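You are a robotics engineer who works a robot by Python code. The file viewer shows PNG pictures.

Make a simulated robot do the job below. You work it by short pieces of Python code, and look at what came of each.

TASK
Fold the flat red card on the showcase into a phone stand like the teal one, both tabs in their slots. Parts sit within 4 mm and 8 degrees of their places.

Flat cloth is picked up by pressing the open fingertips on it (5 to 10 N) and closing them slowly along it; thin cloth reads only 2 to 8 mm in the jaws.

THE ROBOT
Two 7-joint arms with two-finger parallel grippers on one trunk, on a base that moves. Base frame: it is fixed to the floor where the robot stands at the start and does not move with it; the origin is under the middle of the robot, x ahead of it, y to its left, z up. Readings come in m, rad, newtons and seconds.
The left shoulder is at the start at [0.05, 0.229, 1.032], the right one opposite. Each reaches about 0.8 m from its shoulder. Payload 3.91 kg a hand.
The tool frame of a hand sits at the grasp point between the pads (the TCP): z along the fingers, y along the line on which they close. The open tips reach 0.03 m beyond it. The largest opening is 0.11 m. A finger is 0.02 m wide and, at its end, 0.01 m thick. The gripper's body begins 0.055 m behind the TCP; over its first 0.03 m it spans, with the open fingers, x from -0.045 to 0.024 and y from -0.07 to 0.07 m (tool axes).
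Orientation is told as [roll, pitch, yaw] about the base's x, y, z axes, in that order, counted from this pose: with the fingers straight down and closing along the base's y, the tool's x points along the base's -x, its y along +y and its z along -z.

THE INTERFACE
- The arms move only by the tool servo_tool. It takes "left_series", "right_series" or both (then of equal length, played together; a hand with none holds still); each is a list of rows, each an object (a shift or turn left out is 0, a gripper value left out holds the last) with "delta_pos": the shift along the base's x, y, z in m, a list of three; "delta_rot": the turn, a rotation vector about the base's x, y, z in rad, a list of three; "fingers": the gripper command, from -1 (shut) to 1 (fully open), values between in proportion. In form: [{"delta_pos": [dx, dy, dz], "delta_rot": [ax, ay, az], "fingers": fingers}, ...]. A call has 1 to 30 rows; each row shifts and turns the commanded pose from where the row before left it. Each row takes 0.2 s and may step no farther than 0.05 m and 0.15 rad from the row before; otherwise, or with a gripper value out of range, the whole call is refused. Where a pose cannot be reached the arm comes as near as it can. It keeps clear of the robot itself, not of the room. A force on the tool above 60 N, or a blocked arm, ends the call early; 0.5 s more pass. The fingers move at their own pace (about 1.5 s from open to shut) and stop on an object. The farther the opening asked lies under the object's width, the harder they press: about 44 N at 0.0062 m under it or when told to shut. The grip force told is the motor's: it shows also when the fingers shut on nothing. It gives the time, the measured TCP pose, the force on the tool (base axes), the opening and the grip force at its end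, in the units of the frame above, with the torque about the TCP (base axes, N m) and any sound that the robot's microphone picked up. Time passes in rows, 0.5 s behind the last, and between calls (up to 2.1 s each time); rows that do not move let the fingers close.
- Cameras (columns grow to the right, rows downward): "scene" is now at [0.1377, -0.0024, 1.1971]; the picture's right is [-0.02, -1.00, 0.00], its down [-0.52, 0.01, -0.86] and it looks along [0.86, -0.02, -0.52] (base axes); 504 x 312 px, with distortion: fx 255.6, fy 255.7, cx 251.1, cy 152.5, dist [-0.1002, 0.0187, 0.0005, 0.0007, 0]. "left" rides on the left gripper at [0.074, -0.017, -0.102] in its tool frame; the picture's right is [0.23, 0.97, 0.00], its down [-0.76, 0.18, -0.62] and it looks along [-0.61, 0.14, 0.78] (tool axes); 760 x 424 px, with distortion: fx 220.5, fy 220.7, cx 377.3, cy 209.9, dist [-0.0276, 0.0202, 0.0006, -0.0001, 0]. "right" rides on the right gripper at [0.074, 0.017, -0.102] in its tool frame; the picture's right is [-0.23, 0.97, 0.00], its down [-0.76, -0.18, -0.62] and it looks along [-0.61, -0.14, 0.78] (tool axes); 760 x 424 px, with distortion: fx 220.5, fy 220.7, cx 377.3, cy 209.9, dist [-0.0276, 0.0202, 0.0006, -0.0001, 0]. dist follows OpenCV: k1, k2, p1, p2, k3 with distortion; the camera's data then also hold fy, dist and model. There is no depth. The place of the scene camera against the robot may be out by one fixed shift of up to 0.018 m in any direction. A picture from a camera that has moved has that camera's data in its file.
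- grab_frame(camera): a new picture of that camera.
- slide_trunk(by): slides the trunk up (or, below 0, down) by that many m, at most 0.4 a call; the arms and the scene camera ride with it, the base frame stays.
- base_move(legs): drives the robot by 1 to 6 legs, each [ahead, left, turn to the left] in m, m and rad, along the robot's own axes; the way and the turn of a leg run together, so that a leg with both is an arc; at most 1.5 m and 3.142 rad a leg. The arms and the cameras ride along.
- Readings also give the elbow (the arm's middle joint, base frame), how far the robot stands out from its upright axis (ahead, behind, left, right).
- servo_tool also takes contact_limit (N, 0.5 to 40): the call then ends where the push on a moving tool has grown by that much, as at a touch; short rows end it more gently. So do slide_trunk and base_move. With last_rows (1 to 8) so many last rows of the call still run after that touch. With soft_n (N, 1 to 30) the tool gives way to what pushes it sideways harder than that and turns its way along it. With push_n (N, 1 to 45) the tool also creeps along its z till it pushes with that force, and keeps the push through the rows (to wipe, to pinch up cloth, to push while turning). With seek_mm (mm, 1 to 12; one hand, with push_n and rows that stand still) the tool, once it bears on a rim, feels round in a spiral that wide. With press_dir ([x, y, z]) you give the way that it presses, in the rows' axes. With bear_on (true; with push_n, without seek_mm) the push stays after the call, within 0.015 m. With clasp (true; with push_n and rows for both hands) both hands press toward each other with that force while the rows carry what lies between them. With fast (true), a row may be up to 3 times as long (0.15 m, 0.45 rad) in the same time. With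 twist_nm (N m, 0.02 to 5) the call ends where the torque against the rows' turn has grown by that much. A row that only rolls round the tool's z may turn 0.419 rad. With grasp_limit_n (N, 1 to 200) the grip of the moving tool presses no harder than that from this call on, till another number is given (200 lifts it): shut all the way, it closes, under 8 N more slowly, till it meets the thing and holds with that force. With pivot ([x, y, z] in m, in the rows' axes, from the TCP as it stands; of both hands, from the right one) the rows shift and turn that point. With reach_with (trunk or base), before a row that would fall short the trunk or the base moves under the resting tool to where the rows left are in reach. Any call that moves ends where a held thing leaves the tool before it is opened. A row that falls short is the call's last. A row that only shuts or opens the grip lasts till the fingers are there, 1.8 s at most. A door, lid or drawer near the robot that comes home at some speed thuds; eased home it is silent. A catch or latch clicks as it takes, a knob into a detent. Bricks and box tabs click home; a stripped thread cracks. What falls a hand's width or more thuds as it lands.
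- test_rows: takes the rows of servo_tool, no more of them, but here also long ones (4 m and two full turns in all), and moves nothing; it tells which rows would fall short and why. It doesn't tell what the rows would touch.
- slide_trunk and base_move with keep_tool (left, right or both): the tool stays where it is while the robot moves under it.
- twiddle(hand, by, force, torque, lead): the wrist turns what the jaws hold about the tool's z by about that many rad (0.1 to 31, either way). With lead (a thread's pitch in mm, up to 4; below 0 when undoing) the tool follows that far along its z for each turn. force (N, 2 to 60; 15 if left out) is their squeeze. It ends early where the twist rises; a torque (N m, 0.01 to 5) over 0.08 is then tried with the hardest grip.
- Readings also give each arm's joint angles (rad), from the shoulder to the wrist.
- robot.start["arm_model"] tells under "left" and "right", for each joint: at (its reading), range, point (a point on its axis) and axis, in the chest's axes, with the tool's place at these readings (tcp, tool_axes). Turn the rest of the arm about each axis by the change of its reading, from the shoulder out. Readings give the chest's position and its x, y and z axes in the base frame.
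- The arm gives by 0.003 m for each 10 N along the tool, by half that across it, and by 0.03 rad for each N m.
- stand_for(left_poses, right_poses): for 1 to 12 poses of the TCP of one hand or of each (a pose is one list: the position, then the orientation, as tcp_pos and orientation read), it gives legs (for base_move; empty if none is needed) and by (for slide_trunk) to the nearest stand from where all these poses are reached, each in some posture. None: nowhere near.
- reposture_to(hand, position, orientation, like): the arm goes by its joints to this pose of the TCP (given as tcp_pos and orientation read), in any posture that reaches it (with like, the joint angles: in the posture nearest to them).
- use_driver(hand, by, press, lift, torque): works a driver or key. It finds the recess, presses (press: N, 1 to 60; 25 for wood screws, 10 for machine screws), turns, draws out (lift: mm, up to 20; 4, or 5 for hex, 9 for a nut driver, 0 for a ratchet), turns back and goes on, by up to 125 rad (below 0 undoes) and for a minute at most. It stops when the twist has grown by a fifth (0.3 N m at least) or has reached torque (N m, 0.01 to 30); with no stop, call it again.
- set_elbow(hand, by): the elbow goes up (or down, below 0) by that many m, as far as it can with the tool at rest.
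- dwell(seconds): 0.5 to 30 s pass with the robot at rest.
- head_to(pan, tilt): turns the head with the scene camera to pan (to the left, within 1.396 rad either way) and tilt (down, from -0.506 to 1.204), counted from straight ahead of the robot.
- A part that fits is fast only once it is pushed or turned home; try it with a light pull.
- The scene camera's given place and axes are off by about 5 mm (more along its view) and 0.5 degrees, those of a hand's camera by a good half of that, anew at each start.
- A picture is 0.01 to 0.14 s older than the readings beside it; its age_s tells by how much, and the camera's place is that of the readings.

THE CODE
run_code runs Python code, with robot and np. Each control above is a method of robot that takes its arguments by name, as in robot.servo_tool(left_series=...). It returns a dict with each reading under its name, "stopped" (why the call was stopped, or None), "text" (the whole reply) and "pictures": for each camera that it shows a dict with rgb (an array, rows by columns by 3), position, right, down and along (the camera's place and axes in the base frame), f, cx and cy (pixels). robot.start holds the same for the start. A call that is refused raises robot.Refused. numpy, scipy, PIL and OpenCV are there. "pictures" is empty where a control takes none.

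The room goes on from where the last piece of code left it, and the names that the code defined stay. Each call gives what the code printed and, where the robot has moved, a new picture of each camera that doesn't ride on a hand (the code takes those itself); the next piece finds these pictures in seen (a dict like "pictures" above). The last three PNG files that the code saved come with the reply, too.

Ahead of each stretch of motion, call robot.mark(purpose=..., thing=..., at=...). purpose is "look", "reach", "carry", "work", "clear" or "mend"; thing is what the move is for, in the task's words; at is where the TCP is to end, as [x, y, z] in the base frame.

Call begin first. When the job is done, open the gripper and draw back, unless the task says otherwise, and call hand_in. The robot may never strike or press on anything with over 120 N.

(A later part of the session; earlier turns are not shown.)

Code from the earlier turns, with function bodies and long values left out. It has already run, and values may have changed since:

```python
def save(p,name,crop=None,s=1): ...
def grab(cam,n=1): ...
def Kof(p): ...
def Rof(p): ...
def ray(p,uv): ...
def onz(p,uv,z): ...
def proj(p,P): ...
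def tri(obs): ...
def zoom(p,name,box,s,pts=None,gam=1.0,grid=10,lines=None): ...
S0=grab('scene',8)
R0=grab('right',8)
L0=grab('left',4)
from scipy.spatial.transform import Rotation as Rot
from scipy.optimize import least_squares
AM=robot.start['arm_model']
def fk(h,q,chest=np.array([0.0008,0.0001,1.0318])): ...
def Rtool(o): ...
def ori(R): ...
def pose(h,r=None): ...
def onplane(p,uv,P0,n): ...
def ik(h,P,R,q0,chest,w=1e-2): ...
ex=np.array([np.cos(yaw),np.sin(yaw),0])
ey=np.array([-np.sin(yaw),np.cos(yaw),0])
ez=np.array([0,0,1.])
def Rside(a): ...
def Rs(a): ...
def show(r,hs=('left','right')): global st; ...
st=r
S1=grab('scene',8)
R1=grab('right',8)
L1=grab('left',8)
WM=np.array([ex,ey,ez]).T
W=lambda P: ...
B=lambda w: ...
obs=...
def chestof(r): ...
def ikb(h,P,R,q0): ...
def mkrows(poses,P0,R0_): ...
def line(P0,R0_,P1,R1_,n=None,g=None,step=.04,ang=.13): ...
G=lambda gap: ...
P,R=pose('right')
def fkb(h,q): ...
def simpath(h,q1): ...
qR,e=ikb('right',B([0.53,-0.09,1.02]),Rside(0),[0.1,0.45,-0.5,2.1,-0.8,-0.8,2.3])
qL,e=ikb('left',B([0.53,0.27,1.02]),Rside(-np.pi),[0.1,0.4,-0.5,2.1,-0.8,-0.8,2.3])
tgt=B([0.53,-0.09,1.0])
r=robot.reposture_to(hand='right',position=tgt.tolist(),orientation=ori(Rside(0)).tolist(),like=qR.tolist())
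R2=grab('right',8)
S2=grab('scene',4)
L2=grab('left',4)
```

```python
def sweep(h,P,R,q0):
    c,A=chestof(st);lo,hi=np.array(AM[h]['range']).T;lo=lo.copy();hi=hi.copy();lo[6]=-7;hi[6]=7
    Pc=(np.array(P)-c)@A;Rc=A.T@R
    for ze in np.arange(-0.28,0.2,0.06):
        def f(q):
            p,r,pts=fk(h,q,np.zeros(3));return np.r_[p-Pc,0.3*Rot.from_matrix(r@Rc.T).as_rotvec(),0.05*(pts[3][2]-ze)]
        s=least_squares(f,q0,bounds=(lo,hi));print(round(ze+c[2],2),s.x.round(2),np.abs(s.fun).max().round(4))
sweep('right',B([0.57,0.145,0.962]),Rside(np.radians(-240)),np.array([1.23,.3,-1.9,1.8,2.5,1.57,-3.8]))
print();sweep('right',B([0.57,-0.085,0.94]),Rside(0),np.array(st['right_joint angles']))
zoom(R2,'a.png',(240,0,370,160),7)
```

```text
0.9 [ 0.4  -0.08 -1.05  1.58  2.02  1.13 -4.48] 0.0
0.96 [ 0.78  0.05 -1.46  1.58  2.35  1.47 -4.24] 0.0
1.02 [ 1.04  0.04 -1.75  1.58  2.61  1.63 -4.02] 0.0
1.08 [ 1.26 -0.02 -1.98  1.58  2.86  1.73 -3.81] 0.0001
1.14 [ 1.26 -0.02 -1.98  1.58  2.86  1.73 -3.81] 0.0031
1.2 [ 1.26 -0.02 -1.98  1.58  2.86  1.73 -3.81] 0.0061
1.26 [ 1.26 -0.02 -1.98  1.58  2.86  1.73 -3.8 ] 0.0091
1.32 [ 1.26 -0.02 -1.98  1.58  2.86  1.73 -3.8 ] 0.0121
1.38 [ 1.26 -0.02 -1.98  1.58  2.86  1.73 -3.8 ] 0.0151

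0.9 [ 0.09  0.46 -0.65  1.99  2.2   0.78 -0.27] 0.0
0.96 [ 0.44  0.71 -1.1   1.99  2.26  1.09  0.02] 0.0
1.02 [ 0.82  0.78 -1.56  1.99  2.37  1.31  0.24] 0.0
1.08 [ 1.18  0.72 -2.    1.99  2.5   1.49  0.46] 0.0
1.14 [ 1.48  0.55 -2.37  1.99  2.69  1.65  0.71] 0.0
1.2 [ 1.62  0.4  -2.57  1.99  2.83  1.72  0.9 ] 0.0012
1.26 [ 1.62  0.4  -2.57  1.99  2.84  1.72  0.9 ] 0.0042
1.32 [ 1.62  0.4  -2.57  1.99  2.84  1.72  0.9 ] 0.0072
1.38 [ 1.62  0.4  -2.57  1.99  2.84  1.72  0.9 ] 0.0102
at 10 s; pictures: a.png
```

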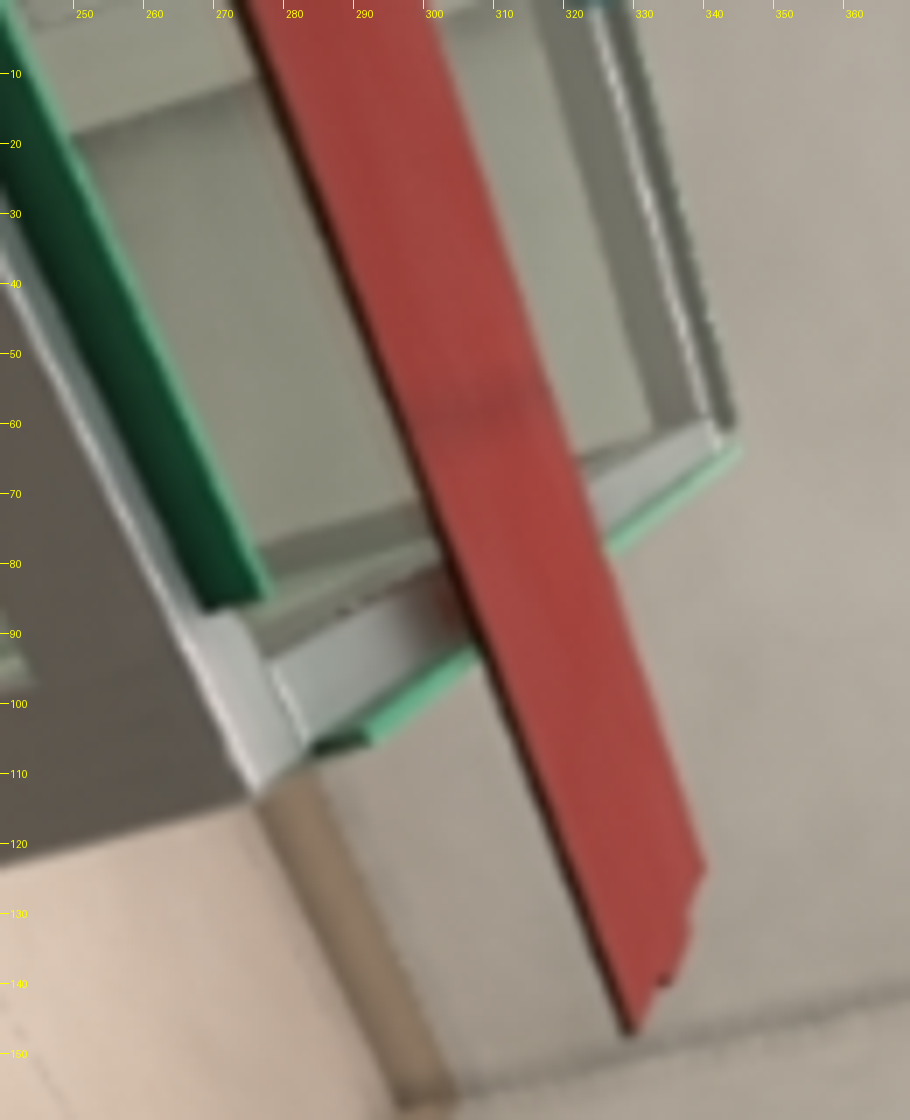

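```python
for k,o in {'nearR':[(R1,(372.2,166.2)),(R0,(373,212.8)),(R2,(330.5,147.3))],'farR':[(R1,(378.5,191.7)),(R0,(376.8,238.3)),(R2,(340.5,123.5))],'corner':[(R1,(387.5,137.5)),(L1,(245.3,124)),(R2,(276.3,113.5))],'glass':[(L1,(252.5,130)),(R0,(403.8,188.3)),(R2,(277,85))]}.items():
    X,e=tri(o);print(k,W(X),e)
for P in ([0.53,-0.09,1.0],[0.54,-0.09,0.98]):
  for seed in ([0.1,0.45,-0.5,2.1,-0.8,-0.8,2.3],[-0.1,0.1,-0.1,2.2,-0.4,-0.6,1.9]):
    q1,e=ikb('right',B(P),Rside(0),seed);print(q1,e);simpath('right',q1)
```

```text
nearR [ 0.6754 -0.1079  0.9391] [array([-0.1,  0.2]), array([0.9, 0.1]), array([0.2, 1.8])]
farR [ 0.7647 -0.1088  0.9392] [array([0.3, 0.2]), array([ 0.8, -0. ]), array([0.4, 2.1])]
corner [ 0.6052 -0.0475  0.9305] [array([ 0.4, -0.5]), array([0.5, 0.6]), array([1.8, 2.9])]
glass [ 0.6123 -0.0302  0.9374] [array([0.1, 0.3]), array([ 0.9, -0.3]), array([1.4, 3.2])]
[-0.0561  0.3595 -0.4807  2.2611 -0.7489 -0.7846  2.4846] 1.355249270521375e-06
0.0 [ 0.5602 -0.0902  0.9993] [ 1.     -0.0011 -0.0024] wrist [ 0.3402 -0.0899  0.9999] elb [ 0.3241 -0.3729  1.1002]
0.1 [ 0.5394 -0.0048  1.0564] [0.9254 0.2925 0.2409] wrist [ 0.3357 -0.0691  1.0035] elb [ 0.3226 -0.3616  1.072 ]
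0.2 [0.4935 0.056  1.1121] [0.7333 0.4903 0.4711] wrist [ 0.3321 -0.0519  1.0086] elb [ 0.3164 -0.3501  1.0434]
0.3 [0.4382 0.0954 1.1511] [0.4921 0.6098 0.6213] wrist [ 0.3299 -0.0388  1.0145] elb [ 0.3055 -0.3385  1.0152]
0.4 [0.3914 0.1226 1.1657] [0.2809 0.6957 0.6611] wrist [ 0.3295 -0.0305  1.0203] elb [ 0.29   -0.3268  0.9882]
0.5 [0.3689 0.1443 1.1573] [0.1716 0.7799 0.6019] wrist [ 0.3311 -0.0273  1.025 ] elb [ 0.27   -0.3152  0.963 ]
0.6 [0.3802 0.1579 1.1329] [0.2092 0.8519 0.4801] wrist [ 0.3341 -0.0295  1.0274] elb [ 0.246  -0.3035  0.9405]
0.7 [0.424  0.1515 1.1001] [0.3914 0.8573 0.3344] wrist [ 0.3378 -0.0371  1.0266] elb [ 0.2181 -0.292   0.9211]
0.8 [0.4857 0.1103 1.064 ] [0.6574 0.7287 0.1917] wrist [ 0.341  -0.05    1.0218] elb [ 0.187  -0.2806  0.9055]
0.9 [0.5402 0.0271 1.0287] [0.8992 0.4315 0.0719] wrist [ 0.3423 -0.0678  1.0129] elb [ 0.1532 -0.2692  0.8943]
1.0 [ 0.56 -0.09  1.  ] [ 1.  0. -0.] wrist [ 0.34 -0.09  1.  ] elb [ 0.1173 -0.2579  0.8878]
[-0.2029 -0.0268 -0.2427  2.2611 -0.4762 -0.5316  1.9133] 1.7656300227619325e-06
0.0 [ 0.5602 -0.0902  0.9993] [ 1.     -0.0011 -0.0024] wrist [ 0.3402 -0.0899  0.9999] elb [ 0.3241 -0.3729  1.1002]
0.1 [0.5384 0.0043 1.058 ] [0.9311 0.2811 0.2327] wrist [ 0.3336 -0.0575  1.007 ] elb [ 0.328  -0.3523  1.0658]
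0.2 [0.4944 0.0667 1.1227] [0.7593 0.4406 0.4789] wrist [ 0.3273 -0.0303  1.0175] elb [ 0.3243 -0.3307  1.03  ]
0.3 [0.4439 0.0993 1.1785] [0.5471 0.4956 0.6746] wrist [ 0.3235 -0.0098  1.0302] elb [ 0.3127 -0.3082  0.9947]
0.4 [0.4017 0.1139 1.2159] [0.3563 0.5054 0.7859] wrist [0.3232 0.0026 1.0431] elb [ 0.2936 -0.2852  0.9614]
0.5 [0.3805 0.1224 1.2329] [0.2431 0.5267 0.8145] wrist [0.327  0.0065 1.0537] elb [ 0.2676 -0.2618  0.9316]
0.6 [0.3895 0.1277 1.2307] [0.2526 0.5734 0.7794] wrist [0.3339 0.0015 1.0593] elb [ 0.2357 -0.2382  0.9068]
0.7 [0.4301 0.1212 1.2089] [0.4002 0.6044 0.6889] wrist [ 0.3419 -0.0117  1.0574] elb [ 0.1988 -0.2146  0.8879]
0.8 [0.4905 0.088  1.1634] [0.647  0.5476 0.5306] wrist [ 0.3481 -0.0324  1.0467] elb [ 0.1583 -0.1911  0.8758]
0.9 [0.5449 0.017  1.0913] [0.8917 0.3458 0.2921] wrist [ 0.3487 -0.0591  1.0271] elb [ 0.1157 -0.1677  0.8712]
1.0 [ 0.56 -0.09  1.  ] [ 1.  0. -0.] wrist [ 0.34   -0.0899  1.0001] elb [ 0.0724 -0.1445  0.8744]
[-0.064   0.339  -0.4693  2.1854 -0.8001 -0.7184  2.5382] 2.332917533388968e-06
0.0 [ 0.5602 -0.0902  0.9993] [ 1.     -0.0011 -0.0024] wrist [ 0.3402 -0.0899  0.9999] elb [ 0.3241 -0.3729  1.1002]
0.1 [ 0.5413 -0.0065  1.0567] [0.9264 0.2836 0.2475] wrist [ 0.3375 -0.0689  1.0024] elb [ 0.3229 -0.3611  1.0717]
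0.2 [0.4976 0.0533 1.1119] [0.737  0.4749 0.4809] wrist [ 0.3354 -0.0512  1.0062] elb [ 0.3168 -0.3491  1.0427]
0.3 [0.4448 0.0926 1.1498] [0.4997 0.5919 0.6324] wrist [ 0.3348 -0.0377  1.0108] elb [ 0.306  -0.3369  1.0141]
0.4 [0.4004 0.1205 1.1633] [0.2928 0.6788 0.6735] wrist [ 0.3359 -0.0289  1.0152] elb [ 0.2903 -0.3247  0.9866]
0.5 [0.38   0.1431 1.1536] [0.1871 0.7654 0.6158] wrist [ 0.3388 -0.0253  1.0182] elb [ 0.2701 -0.3124  0.9612]
0.6 [0.3929 0.1573 1.1275] [0.2263 0.8391 0.4948] wrist [ 0.343  -0.0273  1.0187] elb [ 0.2457 -0.3002  0.9383]
0.7 [0.4373 0.1509 1.092 ] [0.4069 0.8449 0.3472] wrist [ 0.3477 -0.035   1.0157] elb [ 0.2174 -0.2881  0.9188]
0.8 [0.4986 0.1094 1.0522] [0.6679 0.717  0.1996] wrist [ 0.3516 -0.0482  1.0083] elb [ 0.1857 -0.276   0.9032]
0.9 [0.5516 0.0263 1.0126] [0.903  0.4233 0.074 ] wrist [ 0.353  -0.0667  0.9963] elb [ 0.1514 -0.264   0.8921]
1.0 [ 0.57 -0.09  0.98] [ 1.  0. -0.] wrist [ 0.35 -0.09  0.98] elb [ 0.115  -0.2521  0.8858]
[-0.2022 -0.0463 -0.2186  2.1855 -0.4869 -0.4549  1.925 ] 2.349018245524513e-06
0.0 [ 0.5602 -0.0902  0.9993] [ 1.     -0.0011 -0.0024] wrist [ 0.3402 -0.0899  0.9999] elb [ 0.3241 -0.3729  1.1002]
0.1 [0.541  0.0021 1.0584] [0.9333 0.2695 0.2374] wrist [ 0.3356 -0.0572  1.0063] elb [ 0.3284 -0.3519  1.0656]
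0.2 [0.5002 0.0631 1.1226] [0.7671 0.42   0.4849] wrist [ 0.3314 -0.0294  1.0161] elb [ 0.3249 -0.3297  1.0297]
0.3 [0.453  0.0951 1.1776] [0.5619 0.4698 0.6809] wrist [ 0.3294 -0.0083  1.028 ] elb [ 0.3134 -0.3066  0.9942]
0.4 [0.414  0.1098 1.2144] [0.3772 0.4771 0.7938] wrist [0.3309 0.0047 1.0399] elb [ 0.2944 -0.283   0.9608]
0.5 [0.3953 0.1183 1.2307] [0.2676 0.4968 0.8256] wrist [0.3364 0.0089 1.0492] elb [ 0.2684 -0.2591  0.931 ]
0.6 [0.4058 0.1233 1.2274] [0.277  0.5417 0.7936] wrist [0.3448 0.004  1.0529] elb [ 0.2363 -0.2349  0.9061]
0.7 [0.4465 0.1164 1.2034] [0.4201 0.5725 0.7041] wrist [ 0.354  -0.0095  1.0485] elb [ 0.1993 -0.2107  0.8873]
0.8 [0.5057 0.0836 1.1541] [0.6591 0.52   0.5433] wrist [ 0.3606 -0.0308  1.0347] elb [ 0.1587 -0.1866  0.8754]
0.9 [0.5577 0.0141 1.0771] [0.8955 0.3292 0.2994] wrist [ 0.3606 -0.0582  1.0113] elb [ 0.116  -0.1627  0.8711]
1.0 [ 0.57 -0.09  0.98] [ 1.  0. -0.] wrist [ 0.35   -0.0899  0.9801] elb [ 0.0727 -0.139   0.8746]
at 10 s; pictures: none, as the robot has not moved
```

```python
robot.mark(purpose='reach',thing='flat red card (overhanging end)',at=B([0.662,-0.085,0.939]).tolist())
r=robot.set_elbow(hand='right',by=-0.215);show(r,['right']);print(r['right_elbow'])
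q=np.array(st['right_joint angles']);q[4]-=np.pi;q[5]*=-1;q[6]+=np.pi
q1,e=ikb('right',B([0.545,-0.088,0.975]),Rside(0),q);print(q1,e);simpath('right',q1)
```

```text
t 12.0 stopped None
right [0.515, -0.1528, 0.9999] [1.57, -0.004, -1.691] F [0.2, 0.5, -0.1] T [-0.01, 0.02, 0.0] gap 0.1102 0.0 q [-0.047, 0.375, -0.492, 2.26, 2.391, 0.798, -0.644]
[0.0893, -0.273, 0.8877]
[-0.0463  0.3432 -0.483   2.158  -0.8172 -0.7177  2.5679] 1.6577136306395394e-06
0.0 [ 0.5602 -0.0901  0.9989] [ 1.     -0.0003 -0.0029] wrist [ 0.3402 -0.0901  0.9997] elb [ 0.1199 -0.2621  0.889 ]
0.1 [ 0.5551 -0.0852  1.051 ] [0.9694 0.0211 0.2447] wrist [ 0.3418 -0.0899  0.9973] elb [ 0.1199 -0.2612  0.8887]
0.2 [ 0.5405 -0.0639  1.0889] [0.8961 0.1166 0.4284] wrist [ 0.3433 -0.0896  0.9949] elb [ 0.1199 -0.2603  0.8883]
0.3 [ 0.5237 -0.032   1.1069] [0.8128 0.261  0.5209] wrist [ 0.3449 -0.0894  0.9924] elb [ 0.1199 -0.2594  0.888 ]
0.4 [0.5113 0.0024 1.1031] [0.7494 0.4161 0.515 ] wrist [ 0.3464 -0.0892  0.99  ] elb [ 0.1199 -0.2585  0.8877]
0.5 [0.5078 0.0299 1.0808] [0.7267 0.5401 0.4245] wrist [ 0.3478 -0.0889  0.9875] elb [ 0.1199 -0.2575  0.8874]
0.6 [0.5147 0.0425 1.0468] [0.7516 0.5968 0.2811] wrist [ 0.3493 -0.0887  0.985 ] elb [ 0.1199 -0.2566  0.8871]
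0.7 [0.5303 0.0355 1.0105] [0.8158 0.564  0.1276] wrist [ 0.3508 -0.0885  0.9825] elb [ 0.1199 -0.2557  0.8868]
0.8 [0.5499 0.0082 0.9818] [0.8984 0.4392 0.0084] wrist [ 0.3522 -0.0883  0.98  ] elb [ 0.12   -0.2548  0.8865]
0.9 [ 0.567  -0.0354  0.9686] [ 0.97    0.2397 -0.0406] wrist [ 0.3536 -0.0881  0.9775] elb [ 0.12   -0.2539  0.8862]
1.0 [ 0.575 -0.088  0.975] [ 1.  0. -0.] wrist [ 0.355 -0.088  0.975] elb [ 0.12   -0.2529  0.8859]
at 12 s; pictures: scene
```

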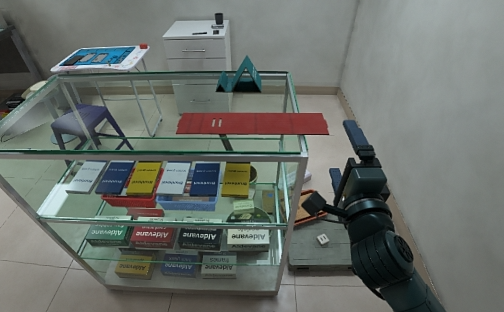

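```python
tgt=B([0.54,-0.088,0.975])
q1,e=ikb('right',tgt,Rside(0),q1)
r=robot.reposture_to(hand='right',position=tgt.tolist(),orientation=ori(Rside(0)).tolist(),like=q1.tolist());show(r,['right'])
R3=grab('right',8);save(R3,'b.png',s=2)
```

```text
t 16.7 stopped None
right [0.5248, -0.1518, 0.9742] [1.568, 0.002, -1.694] F [0.5, 0.5, -0.4] T [0.01, 0.01, -0.01] gap 0.1102 0.0 q [-0.051, 0.361, -0.499, 2.169, -0.831, -0.738, 2.594]
at 17 s; pictures: scene, b.png
```

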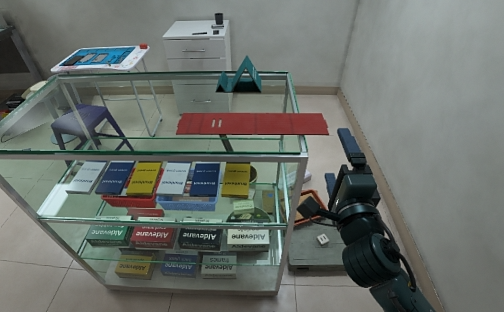

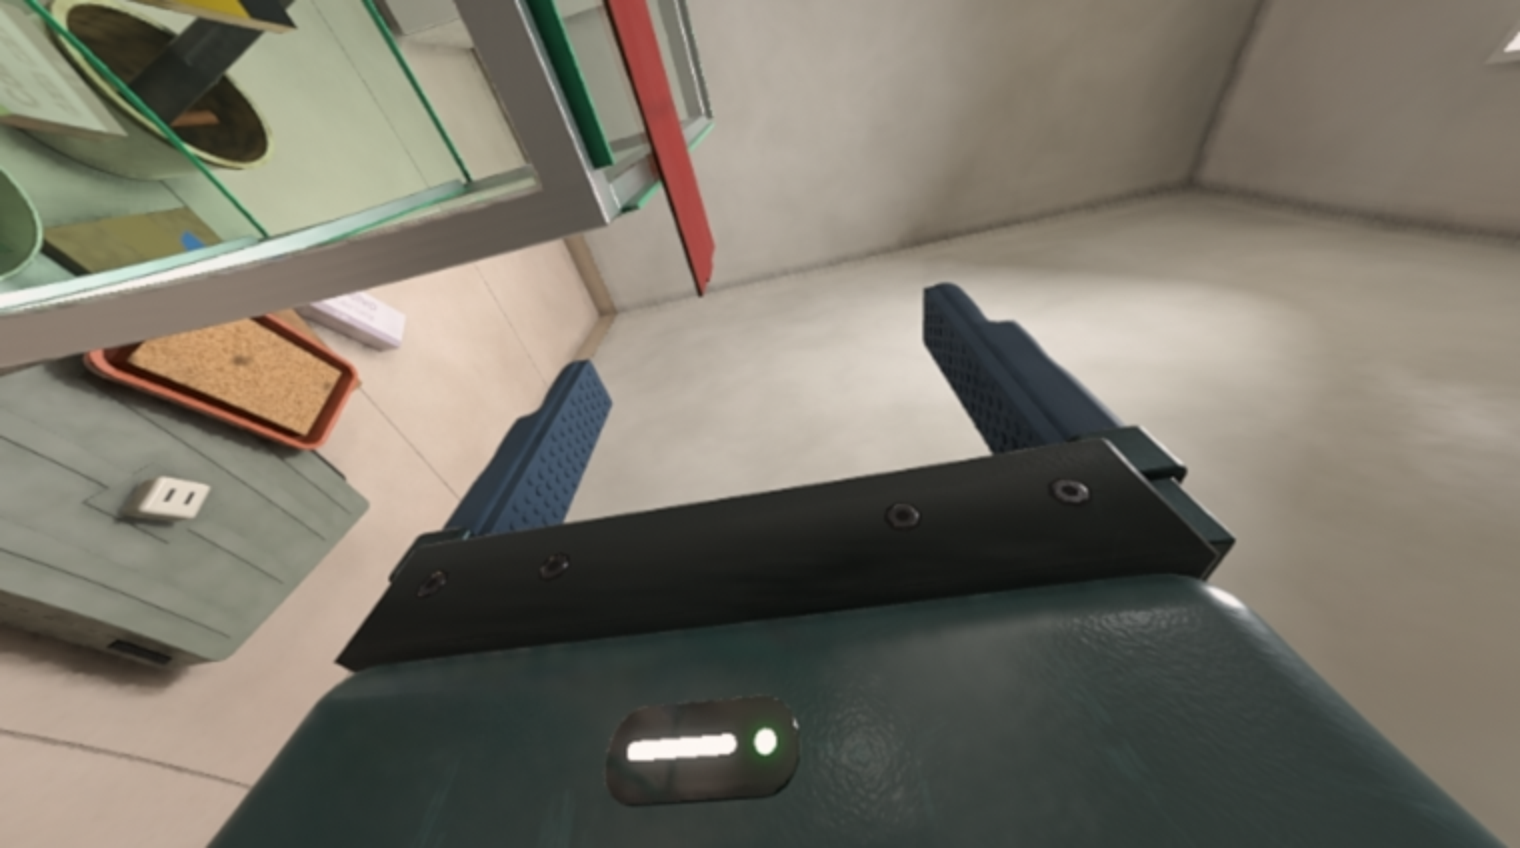

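```python
def go(L=None,Rr=None,test=False,quiet=False,**kw):
    a={}
    if L is not None: a['left_series']=mkrows(L,*CMD['left'])
    if Rr is not None: a['right_series']=mkrows(Rr,*CMD['right'])
    if test: print(robot.test_rows(**a)['text']);return
    r=robot.servo_tool(**a,**kw)
    hs=[h for h,s in (('left',L),('right',Rr)) if s is not None]
    show(r,hs if quiet else ('left','right'))
    for h,s in (('left',L),('right',Rr)):
        if s is not None:
            CMD[h]=(np.array(s[-1][0]),s[-1][1]) if not r['stopped'] and 'push_n' not in kw and 'soft_n' not in kw else pose(h)
            P,R=pose(h);print(h,'W',W(P),'err',W(P-s[-1][0]),W(Rot.from_matrix(R@s[-1][1].T).as_rotvec()))
    return r
CMD={'left':pose('left'),'right':pose('right')}
r=go(Rr=line(*CMD['right'],B([0.625,-0.086,0.939]),Rside(0),n=5,g=G(0.03)),quiet=True)
print(r['text'])
R4=grab('right',8);save(R4,'b.png',s=2)
zoom(R4,'a.png',(290,80,440,210),8,gam=.7)
zoom(R3,'c.png',(280,60,380,160),8)
```

```text
t 18.2 stopped None
right [0.6132, -0.1611, 0.9412] [1.577, 0.001, -1.687] F [1.2, -0.2, -0.5] T [0.03, 0.0, 0.02] gap 0.0303 0.1 q [0.133, 0.227, -0.426, 1.805, -0.86, -0.529, 2.637]
right joints allow a turn about the tool's z of [0.873, -6.283]
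right W [ 0.6281 -0.0865  0.9412] err [ 0.0031 -0.0005  0.0022] [ 0.001  -0.0062  0.0038]
time: 18.2
left_tcp_pos: [0.4739, 0.1779, 1.3526]
left_orientation: [0.0, -0.001, -0.118]
left_ft_force: [-0.5, 0.2, 0.0]
left_torque: [-0.03, 0.01, -0.02]
left_finger_gap: 0.1099
left_finger_force: 0.1
left_joint angles: [2.503, 0.527, -1.742, 1.375, -0.812, 2.009, -2.189]
left_elbow: [0.3339, 0.4022, 1.4047]
right_tcp_pos: [0.6132, -0.1611, 0.9412]
right_orientation: [1.577, 0.001, -1.687]
right_ft_force: [1.2, -0.2, -0.5]
right_torque: [0.03, 0.0, 0.02]
right_finger_gap: 0.0303
right_finger_force: 0.1
right_joint angles: [0.133, 0.227, -0.426, 1.805, -0.86, -0.529, 2.637]
right_elbow: [0.1479, -0.2379, 0.8813]
right joints allow a turn about the tool's z of: [0.873, -6.283]
trunk travel left (down, up): [-0.402, 0.101]
robot x, y, heading: [0.0722, 0.0627, -0.119]
stands out: [0.593, 0.295, 0.436, 0.353]
chest position: [0.0747, 0.0639, 1.1817]
chest axes: [[0.9931, -0.1174, 0.0001], [0.1174, 0.9931, -0.0001], [-0.0001, 0.0001, 1.0]]
head pan, tilt: [0.002, 0.75]
at 18 s; pictures: scene, b.png, a.png, c.png
```

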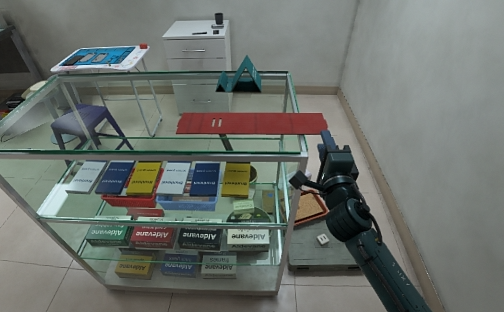

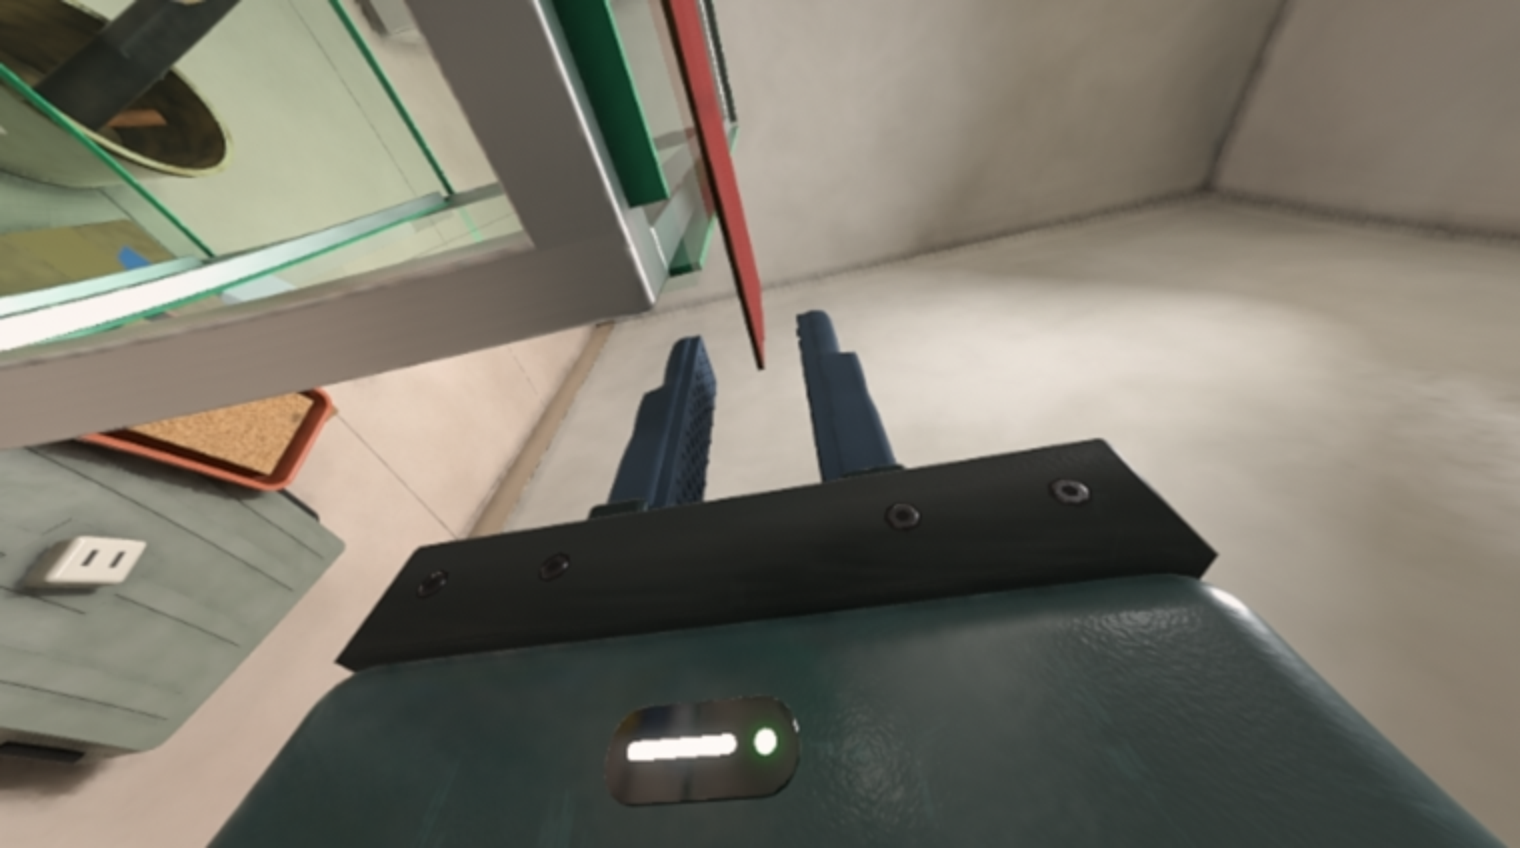

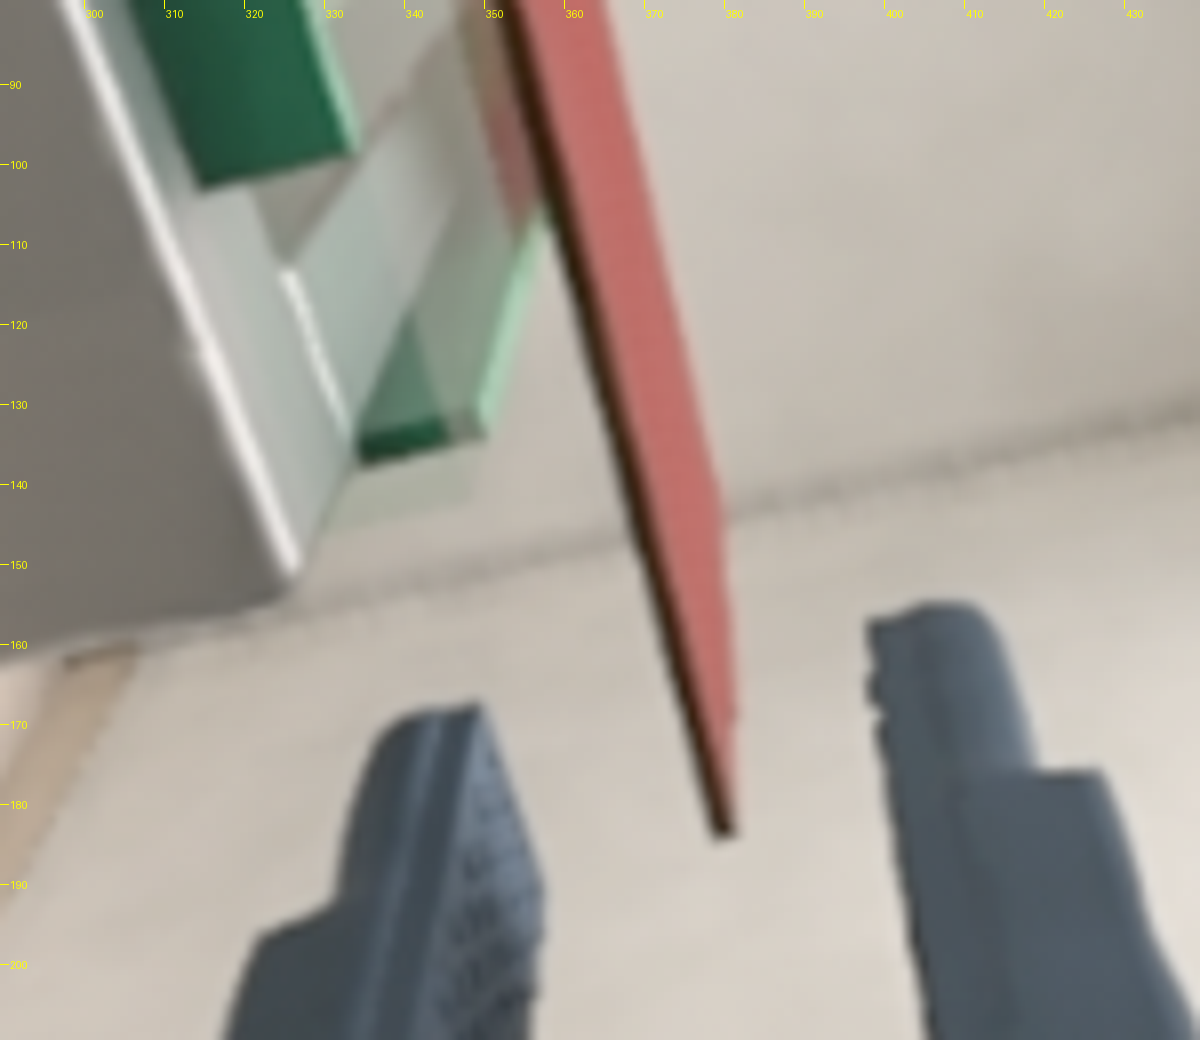

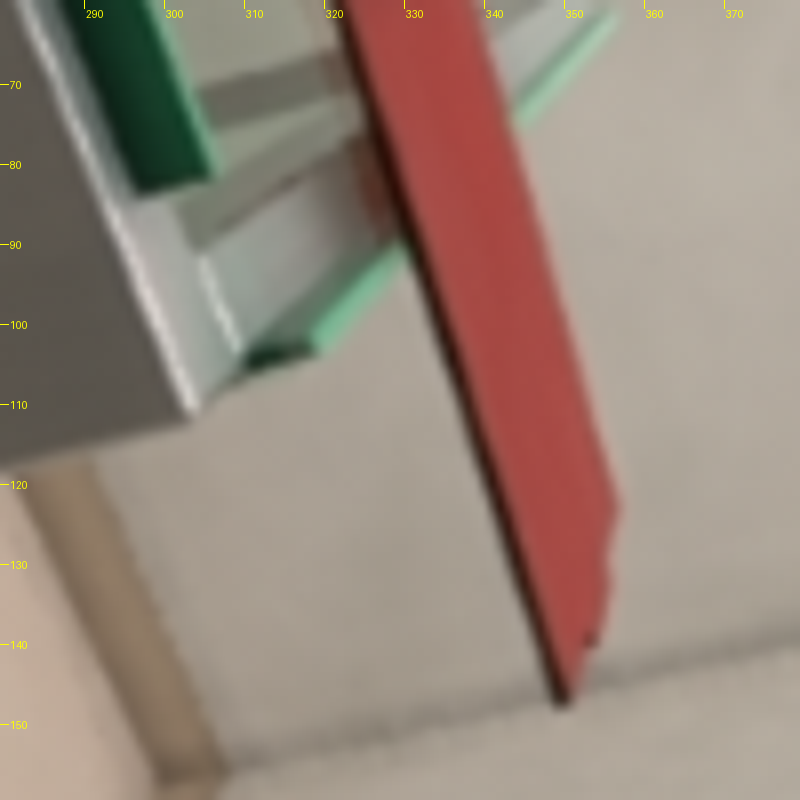

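```python
MT={}
for h,p in (('left',L0),('right',R0)):
    P,R=pose(h,robot.start);MT[h]=((p['position']-P)@R,R.T@Rof(p));print(h,MT[h][0])
def toolfrom(h,p):
    R=Rof(p)@MT[h][1].T;return p['position']-R@MT[h][0],R
print(W(toolfrom('right',R4)[0]),toolfrom('right',R4)[1].T@WM)
for n in ['S0','S1','S2','R0','R1','R2','R3','R4','L0','L1','L2']: globals()[n]['cam']={'S':'scene','R':'right','L':'left'}[n[0]]
OBS={'nearR':[(S0,(329.2,129.5)),(S1,(328.3,133)),(R1,(372.2,166.2)),(L1,(221,147.2)),(R0,(373,212.8)),(L0,(181,198)),(R2,(330.5,147.3)),(R3,(351,147.7)),(R4,(381.6,184))],
'farR':[(S0,(323.7,115.1)),(S1,(321.3,112.4)),(R1,(378.5,191.7)),(R0,(376.8,238.3)),(R2,(340.5,123.5)),(R3,(357.2,122.5)),(R4,(380,142.5))],
'c4n':[(S0,(291.3,128.2)),(S1,(292.4,132.9)),(R1,(402.3,160.5)),(R0,(408.9,209.9))],
'c4f':[(S0,(289.6,113.9)),(S1,(288.8,112.3)),(R1,(406.8,186.7)),(R0,(409.3,235.8))],
'c3n':[(S0,(252.2,126.2)),(S1,(255.6,132.8)),(R1,(434.6,154.2)),(L1,(294.3,163)),(R0,(445.9,207.2)),(L0,(270.3,220.7))],
'c3f':[(S0,(254.4,112.2)),(S1,(254.8,112.3)),(R1,(437,180.7)),(L1,(294.2,190.6)),(R0,(443.2,233.5))],
'nearL':[(S0,(171.6,123.2)),(S1,(175.4,132.3)),(L1,(368,177.8))],'farL':[(S0,(183.5,109.7)),(S1,(182.4,112.1)),(L1,(362.3,203.8))],
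'corner':[(S1,(307.6,156.3)),(R1,(387.5,137.5)),(L1,(245.3,124)),(R2,(276.3,113.5)),(R3,(303.5,112)),(R4,(326.5,153))],
'glassbot':[(S1,(300,153.9)),(S0,(296.5,145.3)),(R2,(268.3,87.4)),(R3,(296.5,84.3)),(R4,(314.3,103.3))],
'glasstop':[(S1,(300,150.8)),(R2,(277.5,84.8)),(R3,(306.5,81.8)),(R4,(333.7,98.8))],
'sidestrip':[(R2,(284,107.8)),(R3,(310,106)),(R4,(334.5,138))]}
FOBS=[(R0,(294,180),(.01,-.0551)),(R0,(305,201),(-.01,-.0551)),(R0,(461,143.5),(.01,.0551)),(R0,(461,171),(-.01,.0551)),(R4,(349.7,167.2),(.01,-.01515)),(R4,(357.7,190.5),(-.01,-.01515)),(R4,(397.6,157),(.01,.01515))]
CAL={c:np.zeros(6) for c in ('scene','left','right')}
def cor(p,cal=None):
    c=(cal or CAL)[p['cam']];R=Rof(p);q=dict(p);q['position']=p['position']+R@c[:3]
    R2_=R@Rot.from_rotvec(c[3:]).as_matrix();q['right'],q['down'],q['along']=R2_.T;return q
def bundle():
    global CAL,PTS
    ks=list(OBS);x0=np.r_[np.zeros(18),0.03,np.concatenate([tri(OBS[k])[0] for k in ks])]
    def f(x):
        cal={'scene':x[:6],'left':x[6:12],'right':x[12:18]};res=[];cc={}
        def C(p):
            if id(p) not in cc: cc[id(p)]=cor(p,cal)
            return cc[id(p)]
        for i,k in enumerate(ks):
            for p,uv in OBS[k]: res+=list((proj(C(p),x[19+3*i:22+3*i])[0]-uv)/.4)
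        for p,uv,xy in FOBS:
            P,R=toolfrom(p['cam'],p);res+=list((proj(C(p),P+R@np.array([*xy,x[18]]))[0]-uv)/.6)
        res+=list(x[:3]/.007)+list(x[3:6]/.008)+list(x[6:9]/.003)+list(x[9:12]/.005)+list(x[12:15]/.003)+list(x[15:18]/.005)+[(x[18]-.03)/.001]
        return np.array(res)
    s=least_squares(f,x0,x_scale=1e-3,loss='soft_l1');x=s.x
    CAL={'scene':x[:6],'left':x[6:12],'right':x[12:18]};print(CAL,'tip',x[18],'rms',np.sqrt(np.mean(s.fun**2)))
    PTS={k:x[19+3*i:22+3*i] for i,k in enumerate(ks)}
    for k in ks: print(k,W(PTS[k]),max(np.abs(proj(cor(p),PTS[k])[0]-uv).max() for p,uv in OBS[k]).round(1))
bundle()
n=PTS['nearR']
for uv in [(381.6,184),(378.6,184.8),(352,80),(355.6,80)]: print(W(onplane(cor(R4),uv,n,ex)))
```

```text
left [ 0.0749 -0.0163 -0.1009]
right [ 0.0758  0.0167 -0.1022]
[ 0.628  -0.0892  0.9407] [[-0.0054  1.     -0.0006]
 [-0.0089  0.0005  1.    ]
 [ 0.9999  0.0054  0.0089]]
{'scene': array([-0.0019,  0.0019,  0.0063,  0.0044, -0.0025,  0.0036]), 'left': array([-0.0002,  0.0016, -0.0006, -0.0033,  0.0016, -0.0007]), 'right': array([ 0.002 ,  0.0023,  0.0035,  0.0021, -0.0015, -0.0015])} tip 0.028465674340473795 rms 0.8114256922924711
nearR [ 0.6758 -0.1084  0.9407] 0.7
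farR [ 0.7644 -0.1087  0.9406] 0.9
c4n [ 0.6773 -0.0217  0.94  ] 0.3
c4f [ 0.7666 -0.022   0.9389] 0.3
c3n [0.6785 0.0673 0.9398] 0.5
c3f [0.765  0.068  0.9409] 0.8
nearL [0.6754 0.2601 0.9435] 0.5
farL [0.7653 0.2617 0.9421] 0.2
corner [ 0.6081 -0.0486  0.9304] 1.1
glassbot [ 0.6129 -0.0314  0.9314] 0.7
glasstop [ 0.6141 -0.0317  0.9385] 0.7
sidestrip [ 0.6241 -0.0487  0.9312] 0.8
[ 0.6758 -0.1082  0.9408]
[ 0.6758 -0.1084  0.9383]
[ 0.6758 -0.0341  0.9392]
[ 0.6758 -0.0346  0.9413]
at 18 s; pictures: none, as the robot has not moved
```

```python
RD_={'R0':([0.4003,-0.1174,1.2553],[0,0.001,-0.002]),'R1':([0.4572,-0.1002,1.4041],[0,0,-0.119]),'R2':([0.5151,-0.1528,0.9998],[1.57,-0.003,-1.691]),'R3':([0.5248,-0.1518,0.9742],[1.568,0.002,-1.694]),'R4':([0.6132,-0.1611,0.9412],[1.577,0.001,-1.687]),
'L0':([0.385,0.1598,1.2028],[0.001,0,0]),'L1':([0.474,0.1779,1.3524],[0,-0.001,-0.118]),'L2':([0.4741,0.1779,1.3525],[0,0.001,-0.118])}
for k,(P,o) in RD_.items():
    p=globals()[k];R=Rtool(o);print(k,(p['position']-P)@R,Rot.from_matrix(R.T@Rof(p)@MT[p['cam']][1].T).as_rotvec())
for i in range(3):
    g=robot.grab_frame(camera='right');p=g['pictures']['right'];print(g['text'],p['position'],p['along'])
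print(R4['position'],R4['along'])
```

```text
R0 [ 0.0758  0.0167 -0.1022] [0. 0. 0.]
R1 [ 0.0747  0.018  -0.1028] [-0.0015  0.0011 -0.    ]
R2 [ 0.0728  0.0174 -0.1035] [-0.0023  0.0032  0.0032]
R3 [ 0.0735  0.0182 -0.1022] [0.0002 0.0045 0.0012]
R4 [ 0.073   0.0159 -0.1025] [-0.0027  0.0016 -0.0016]
L0 [ 0.0749 -0.0163 -0.1009] [0. 0. 0.]
L1 [ 0.0735 -0.0187 -0.1007] [-0.0007  0.0005 -0.0003]
L2 [ 0.0737 -0.0186 -0.1005] [-0.0006 -0.0015 -0.0004]
taken [ 0.5198 -0.0767  0.9565] [ 0.7067 -0.6943 -0.1357]
taken [ 0.5198 -0.0767  0.9565] [ 0.7067 -0.6943 -0.1357]
taken [ 0.5198 -0.0767  0.9565] [ 0.7067 -0.6943 -0.1357]
[ 0.5198 -0.0767  0.9565] [ 0.7067 -0.6943 -0.1357]
at 18 s; pictures: none, as the robot has not moved
```

```python
MT['left']=(np.array([.074,-.0175,-.1012]),MT['left'][1]);MT['right']=(np.array([.074,.017,-.1025]),MT['right'][1])
T=B([0.663,-0.084,0.9396])
r=go(Rr=line(*CMD['right'],T,Rside(0),n=4,g=G(0.018))+[(T,Rside(0),None)]*2,quiet=True,contact_limit=5)
R5=grab('right',6);R5['cam']='right';print(W(toolfrom('right',R5)[0]))
zoom(R5,'a.png',(290,90,440,230),7,gam=.7,pts=proj(cor(R5),[PTS['nearR'],PTS['farR'],PTS['corner']]))
```

```text
t 20.2 stopped None
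right [0.6501, -0.1637, 0.9397] [1.571, 0.0, -1.688] F [0.4, 0.5, -0.1] T [0.01, 0.0, 0.01] gap 0.018 0.0 q [0.22, 0.155, -0.384, 1.67, -0.829, -0.468, 2.581]
left_mean force [-0.61, -0.21, 0.06]
right_mean force [-0.11, 0.26, -0.1]
right joints allow a turn about the tool's z of [0.698, -6.283]
right W [ 0.665  -0.0847  0.9397] err [ 0.002  -0.0007  0.0001] [ 0.     -0.0002  0.0028]
[ 0.6644 -0.0843  0.9411]
at 20 s; pictures: scene, a.png
```

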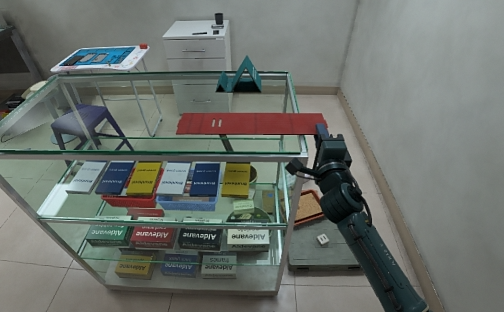

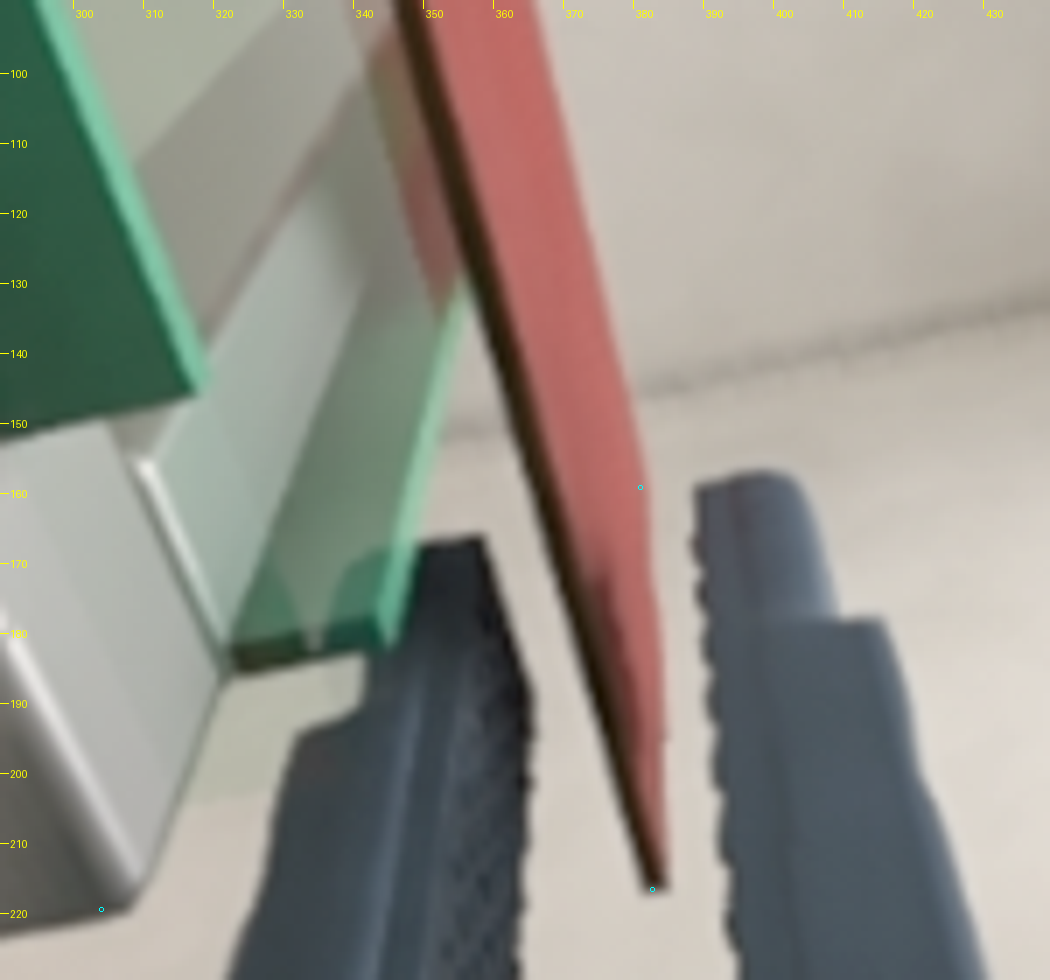

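```python
r=go(Rr=[(T,Rside(0),-1)],quiet=True)
R6=grab('right',6);R6['cam']='right';PR6=pose('right')
T2=B([0.572,-0.084,0.9398])
robot.mark(purpose='carry',thing='flat red card (to the front edge)',at=T2.tolist())
ts=[.06,.18,.34,.5,.66,.82,.94,1]
r=go(Rr=[(T+(T2-T)*t,Rside(0),None) for t in ts],quiet=True)
R7=grab('right',6);R7['cam']='right';S7=grab('scene',8);S7['cam']='scene';L7=grab('left',8);L7['cam']='left'
zoom(R7,'a.png',(250,0,470,260),4,gam=.7,grid=20)
zoom(S7,'b.png',(150,115,360,200),7)
zoom(L7,'c.png',(200,95,400,195),7)
```

```text
t 21.0 stopped None
right [0.6502, -0.1637, 0.9397] [1.571, 0.0, -1.688] F [-0.2, 0.5, 0.2] T [-0.03, 0.0, 0.02] gap 0.0019 44.2 q [0.222, 0.155, -0.384, 1.67, -0.829, -0.469, 2.58]
left_mean force [-0.11, -0.02, 0.15]
right_mean force [0.04, 0.04, 0.32]
right joints allow a turn about the tool's z of [0.698, -6.283]
right W [ 0.6651 -0.0847  0.9397] err [ 0.0021 -0.0007  0.0001] [ 0.     -0.0002  0.0028]
t 23.1 stopped None
right [0.5574, -0.1531, 0.9395] [1.571, 0.0, -1.688] F [0.3, 0.2, 0.3] T [0.0, 0.0, 0.01] gap 0.0019 43.6 q [-0.059, 0.201, -0.386, 1.984, -0.883, -0.522, 2.559]
right joints allow a turn about the tool's z of [0.698, -6.283]
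right W [ 0.5717 -0.0853  0.9395] err [-0.0003 -0.0013 -0.0003] [ 0.     -0.0002  0.0028]
at 23 s; pictures: scene, a.png, b.png, c.png
```

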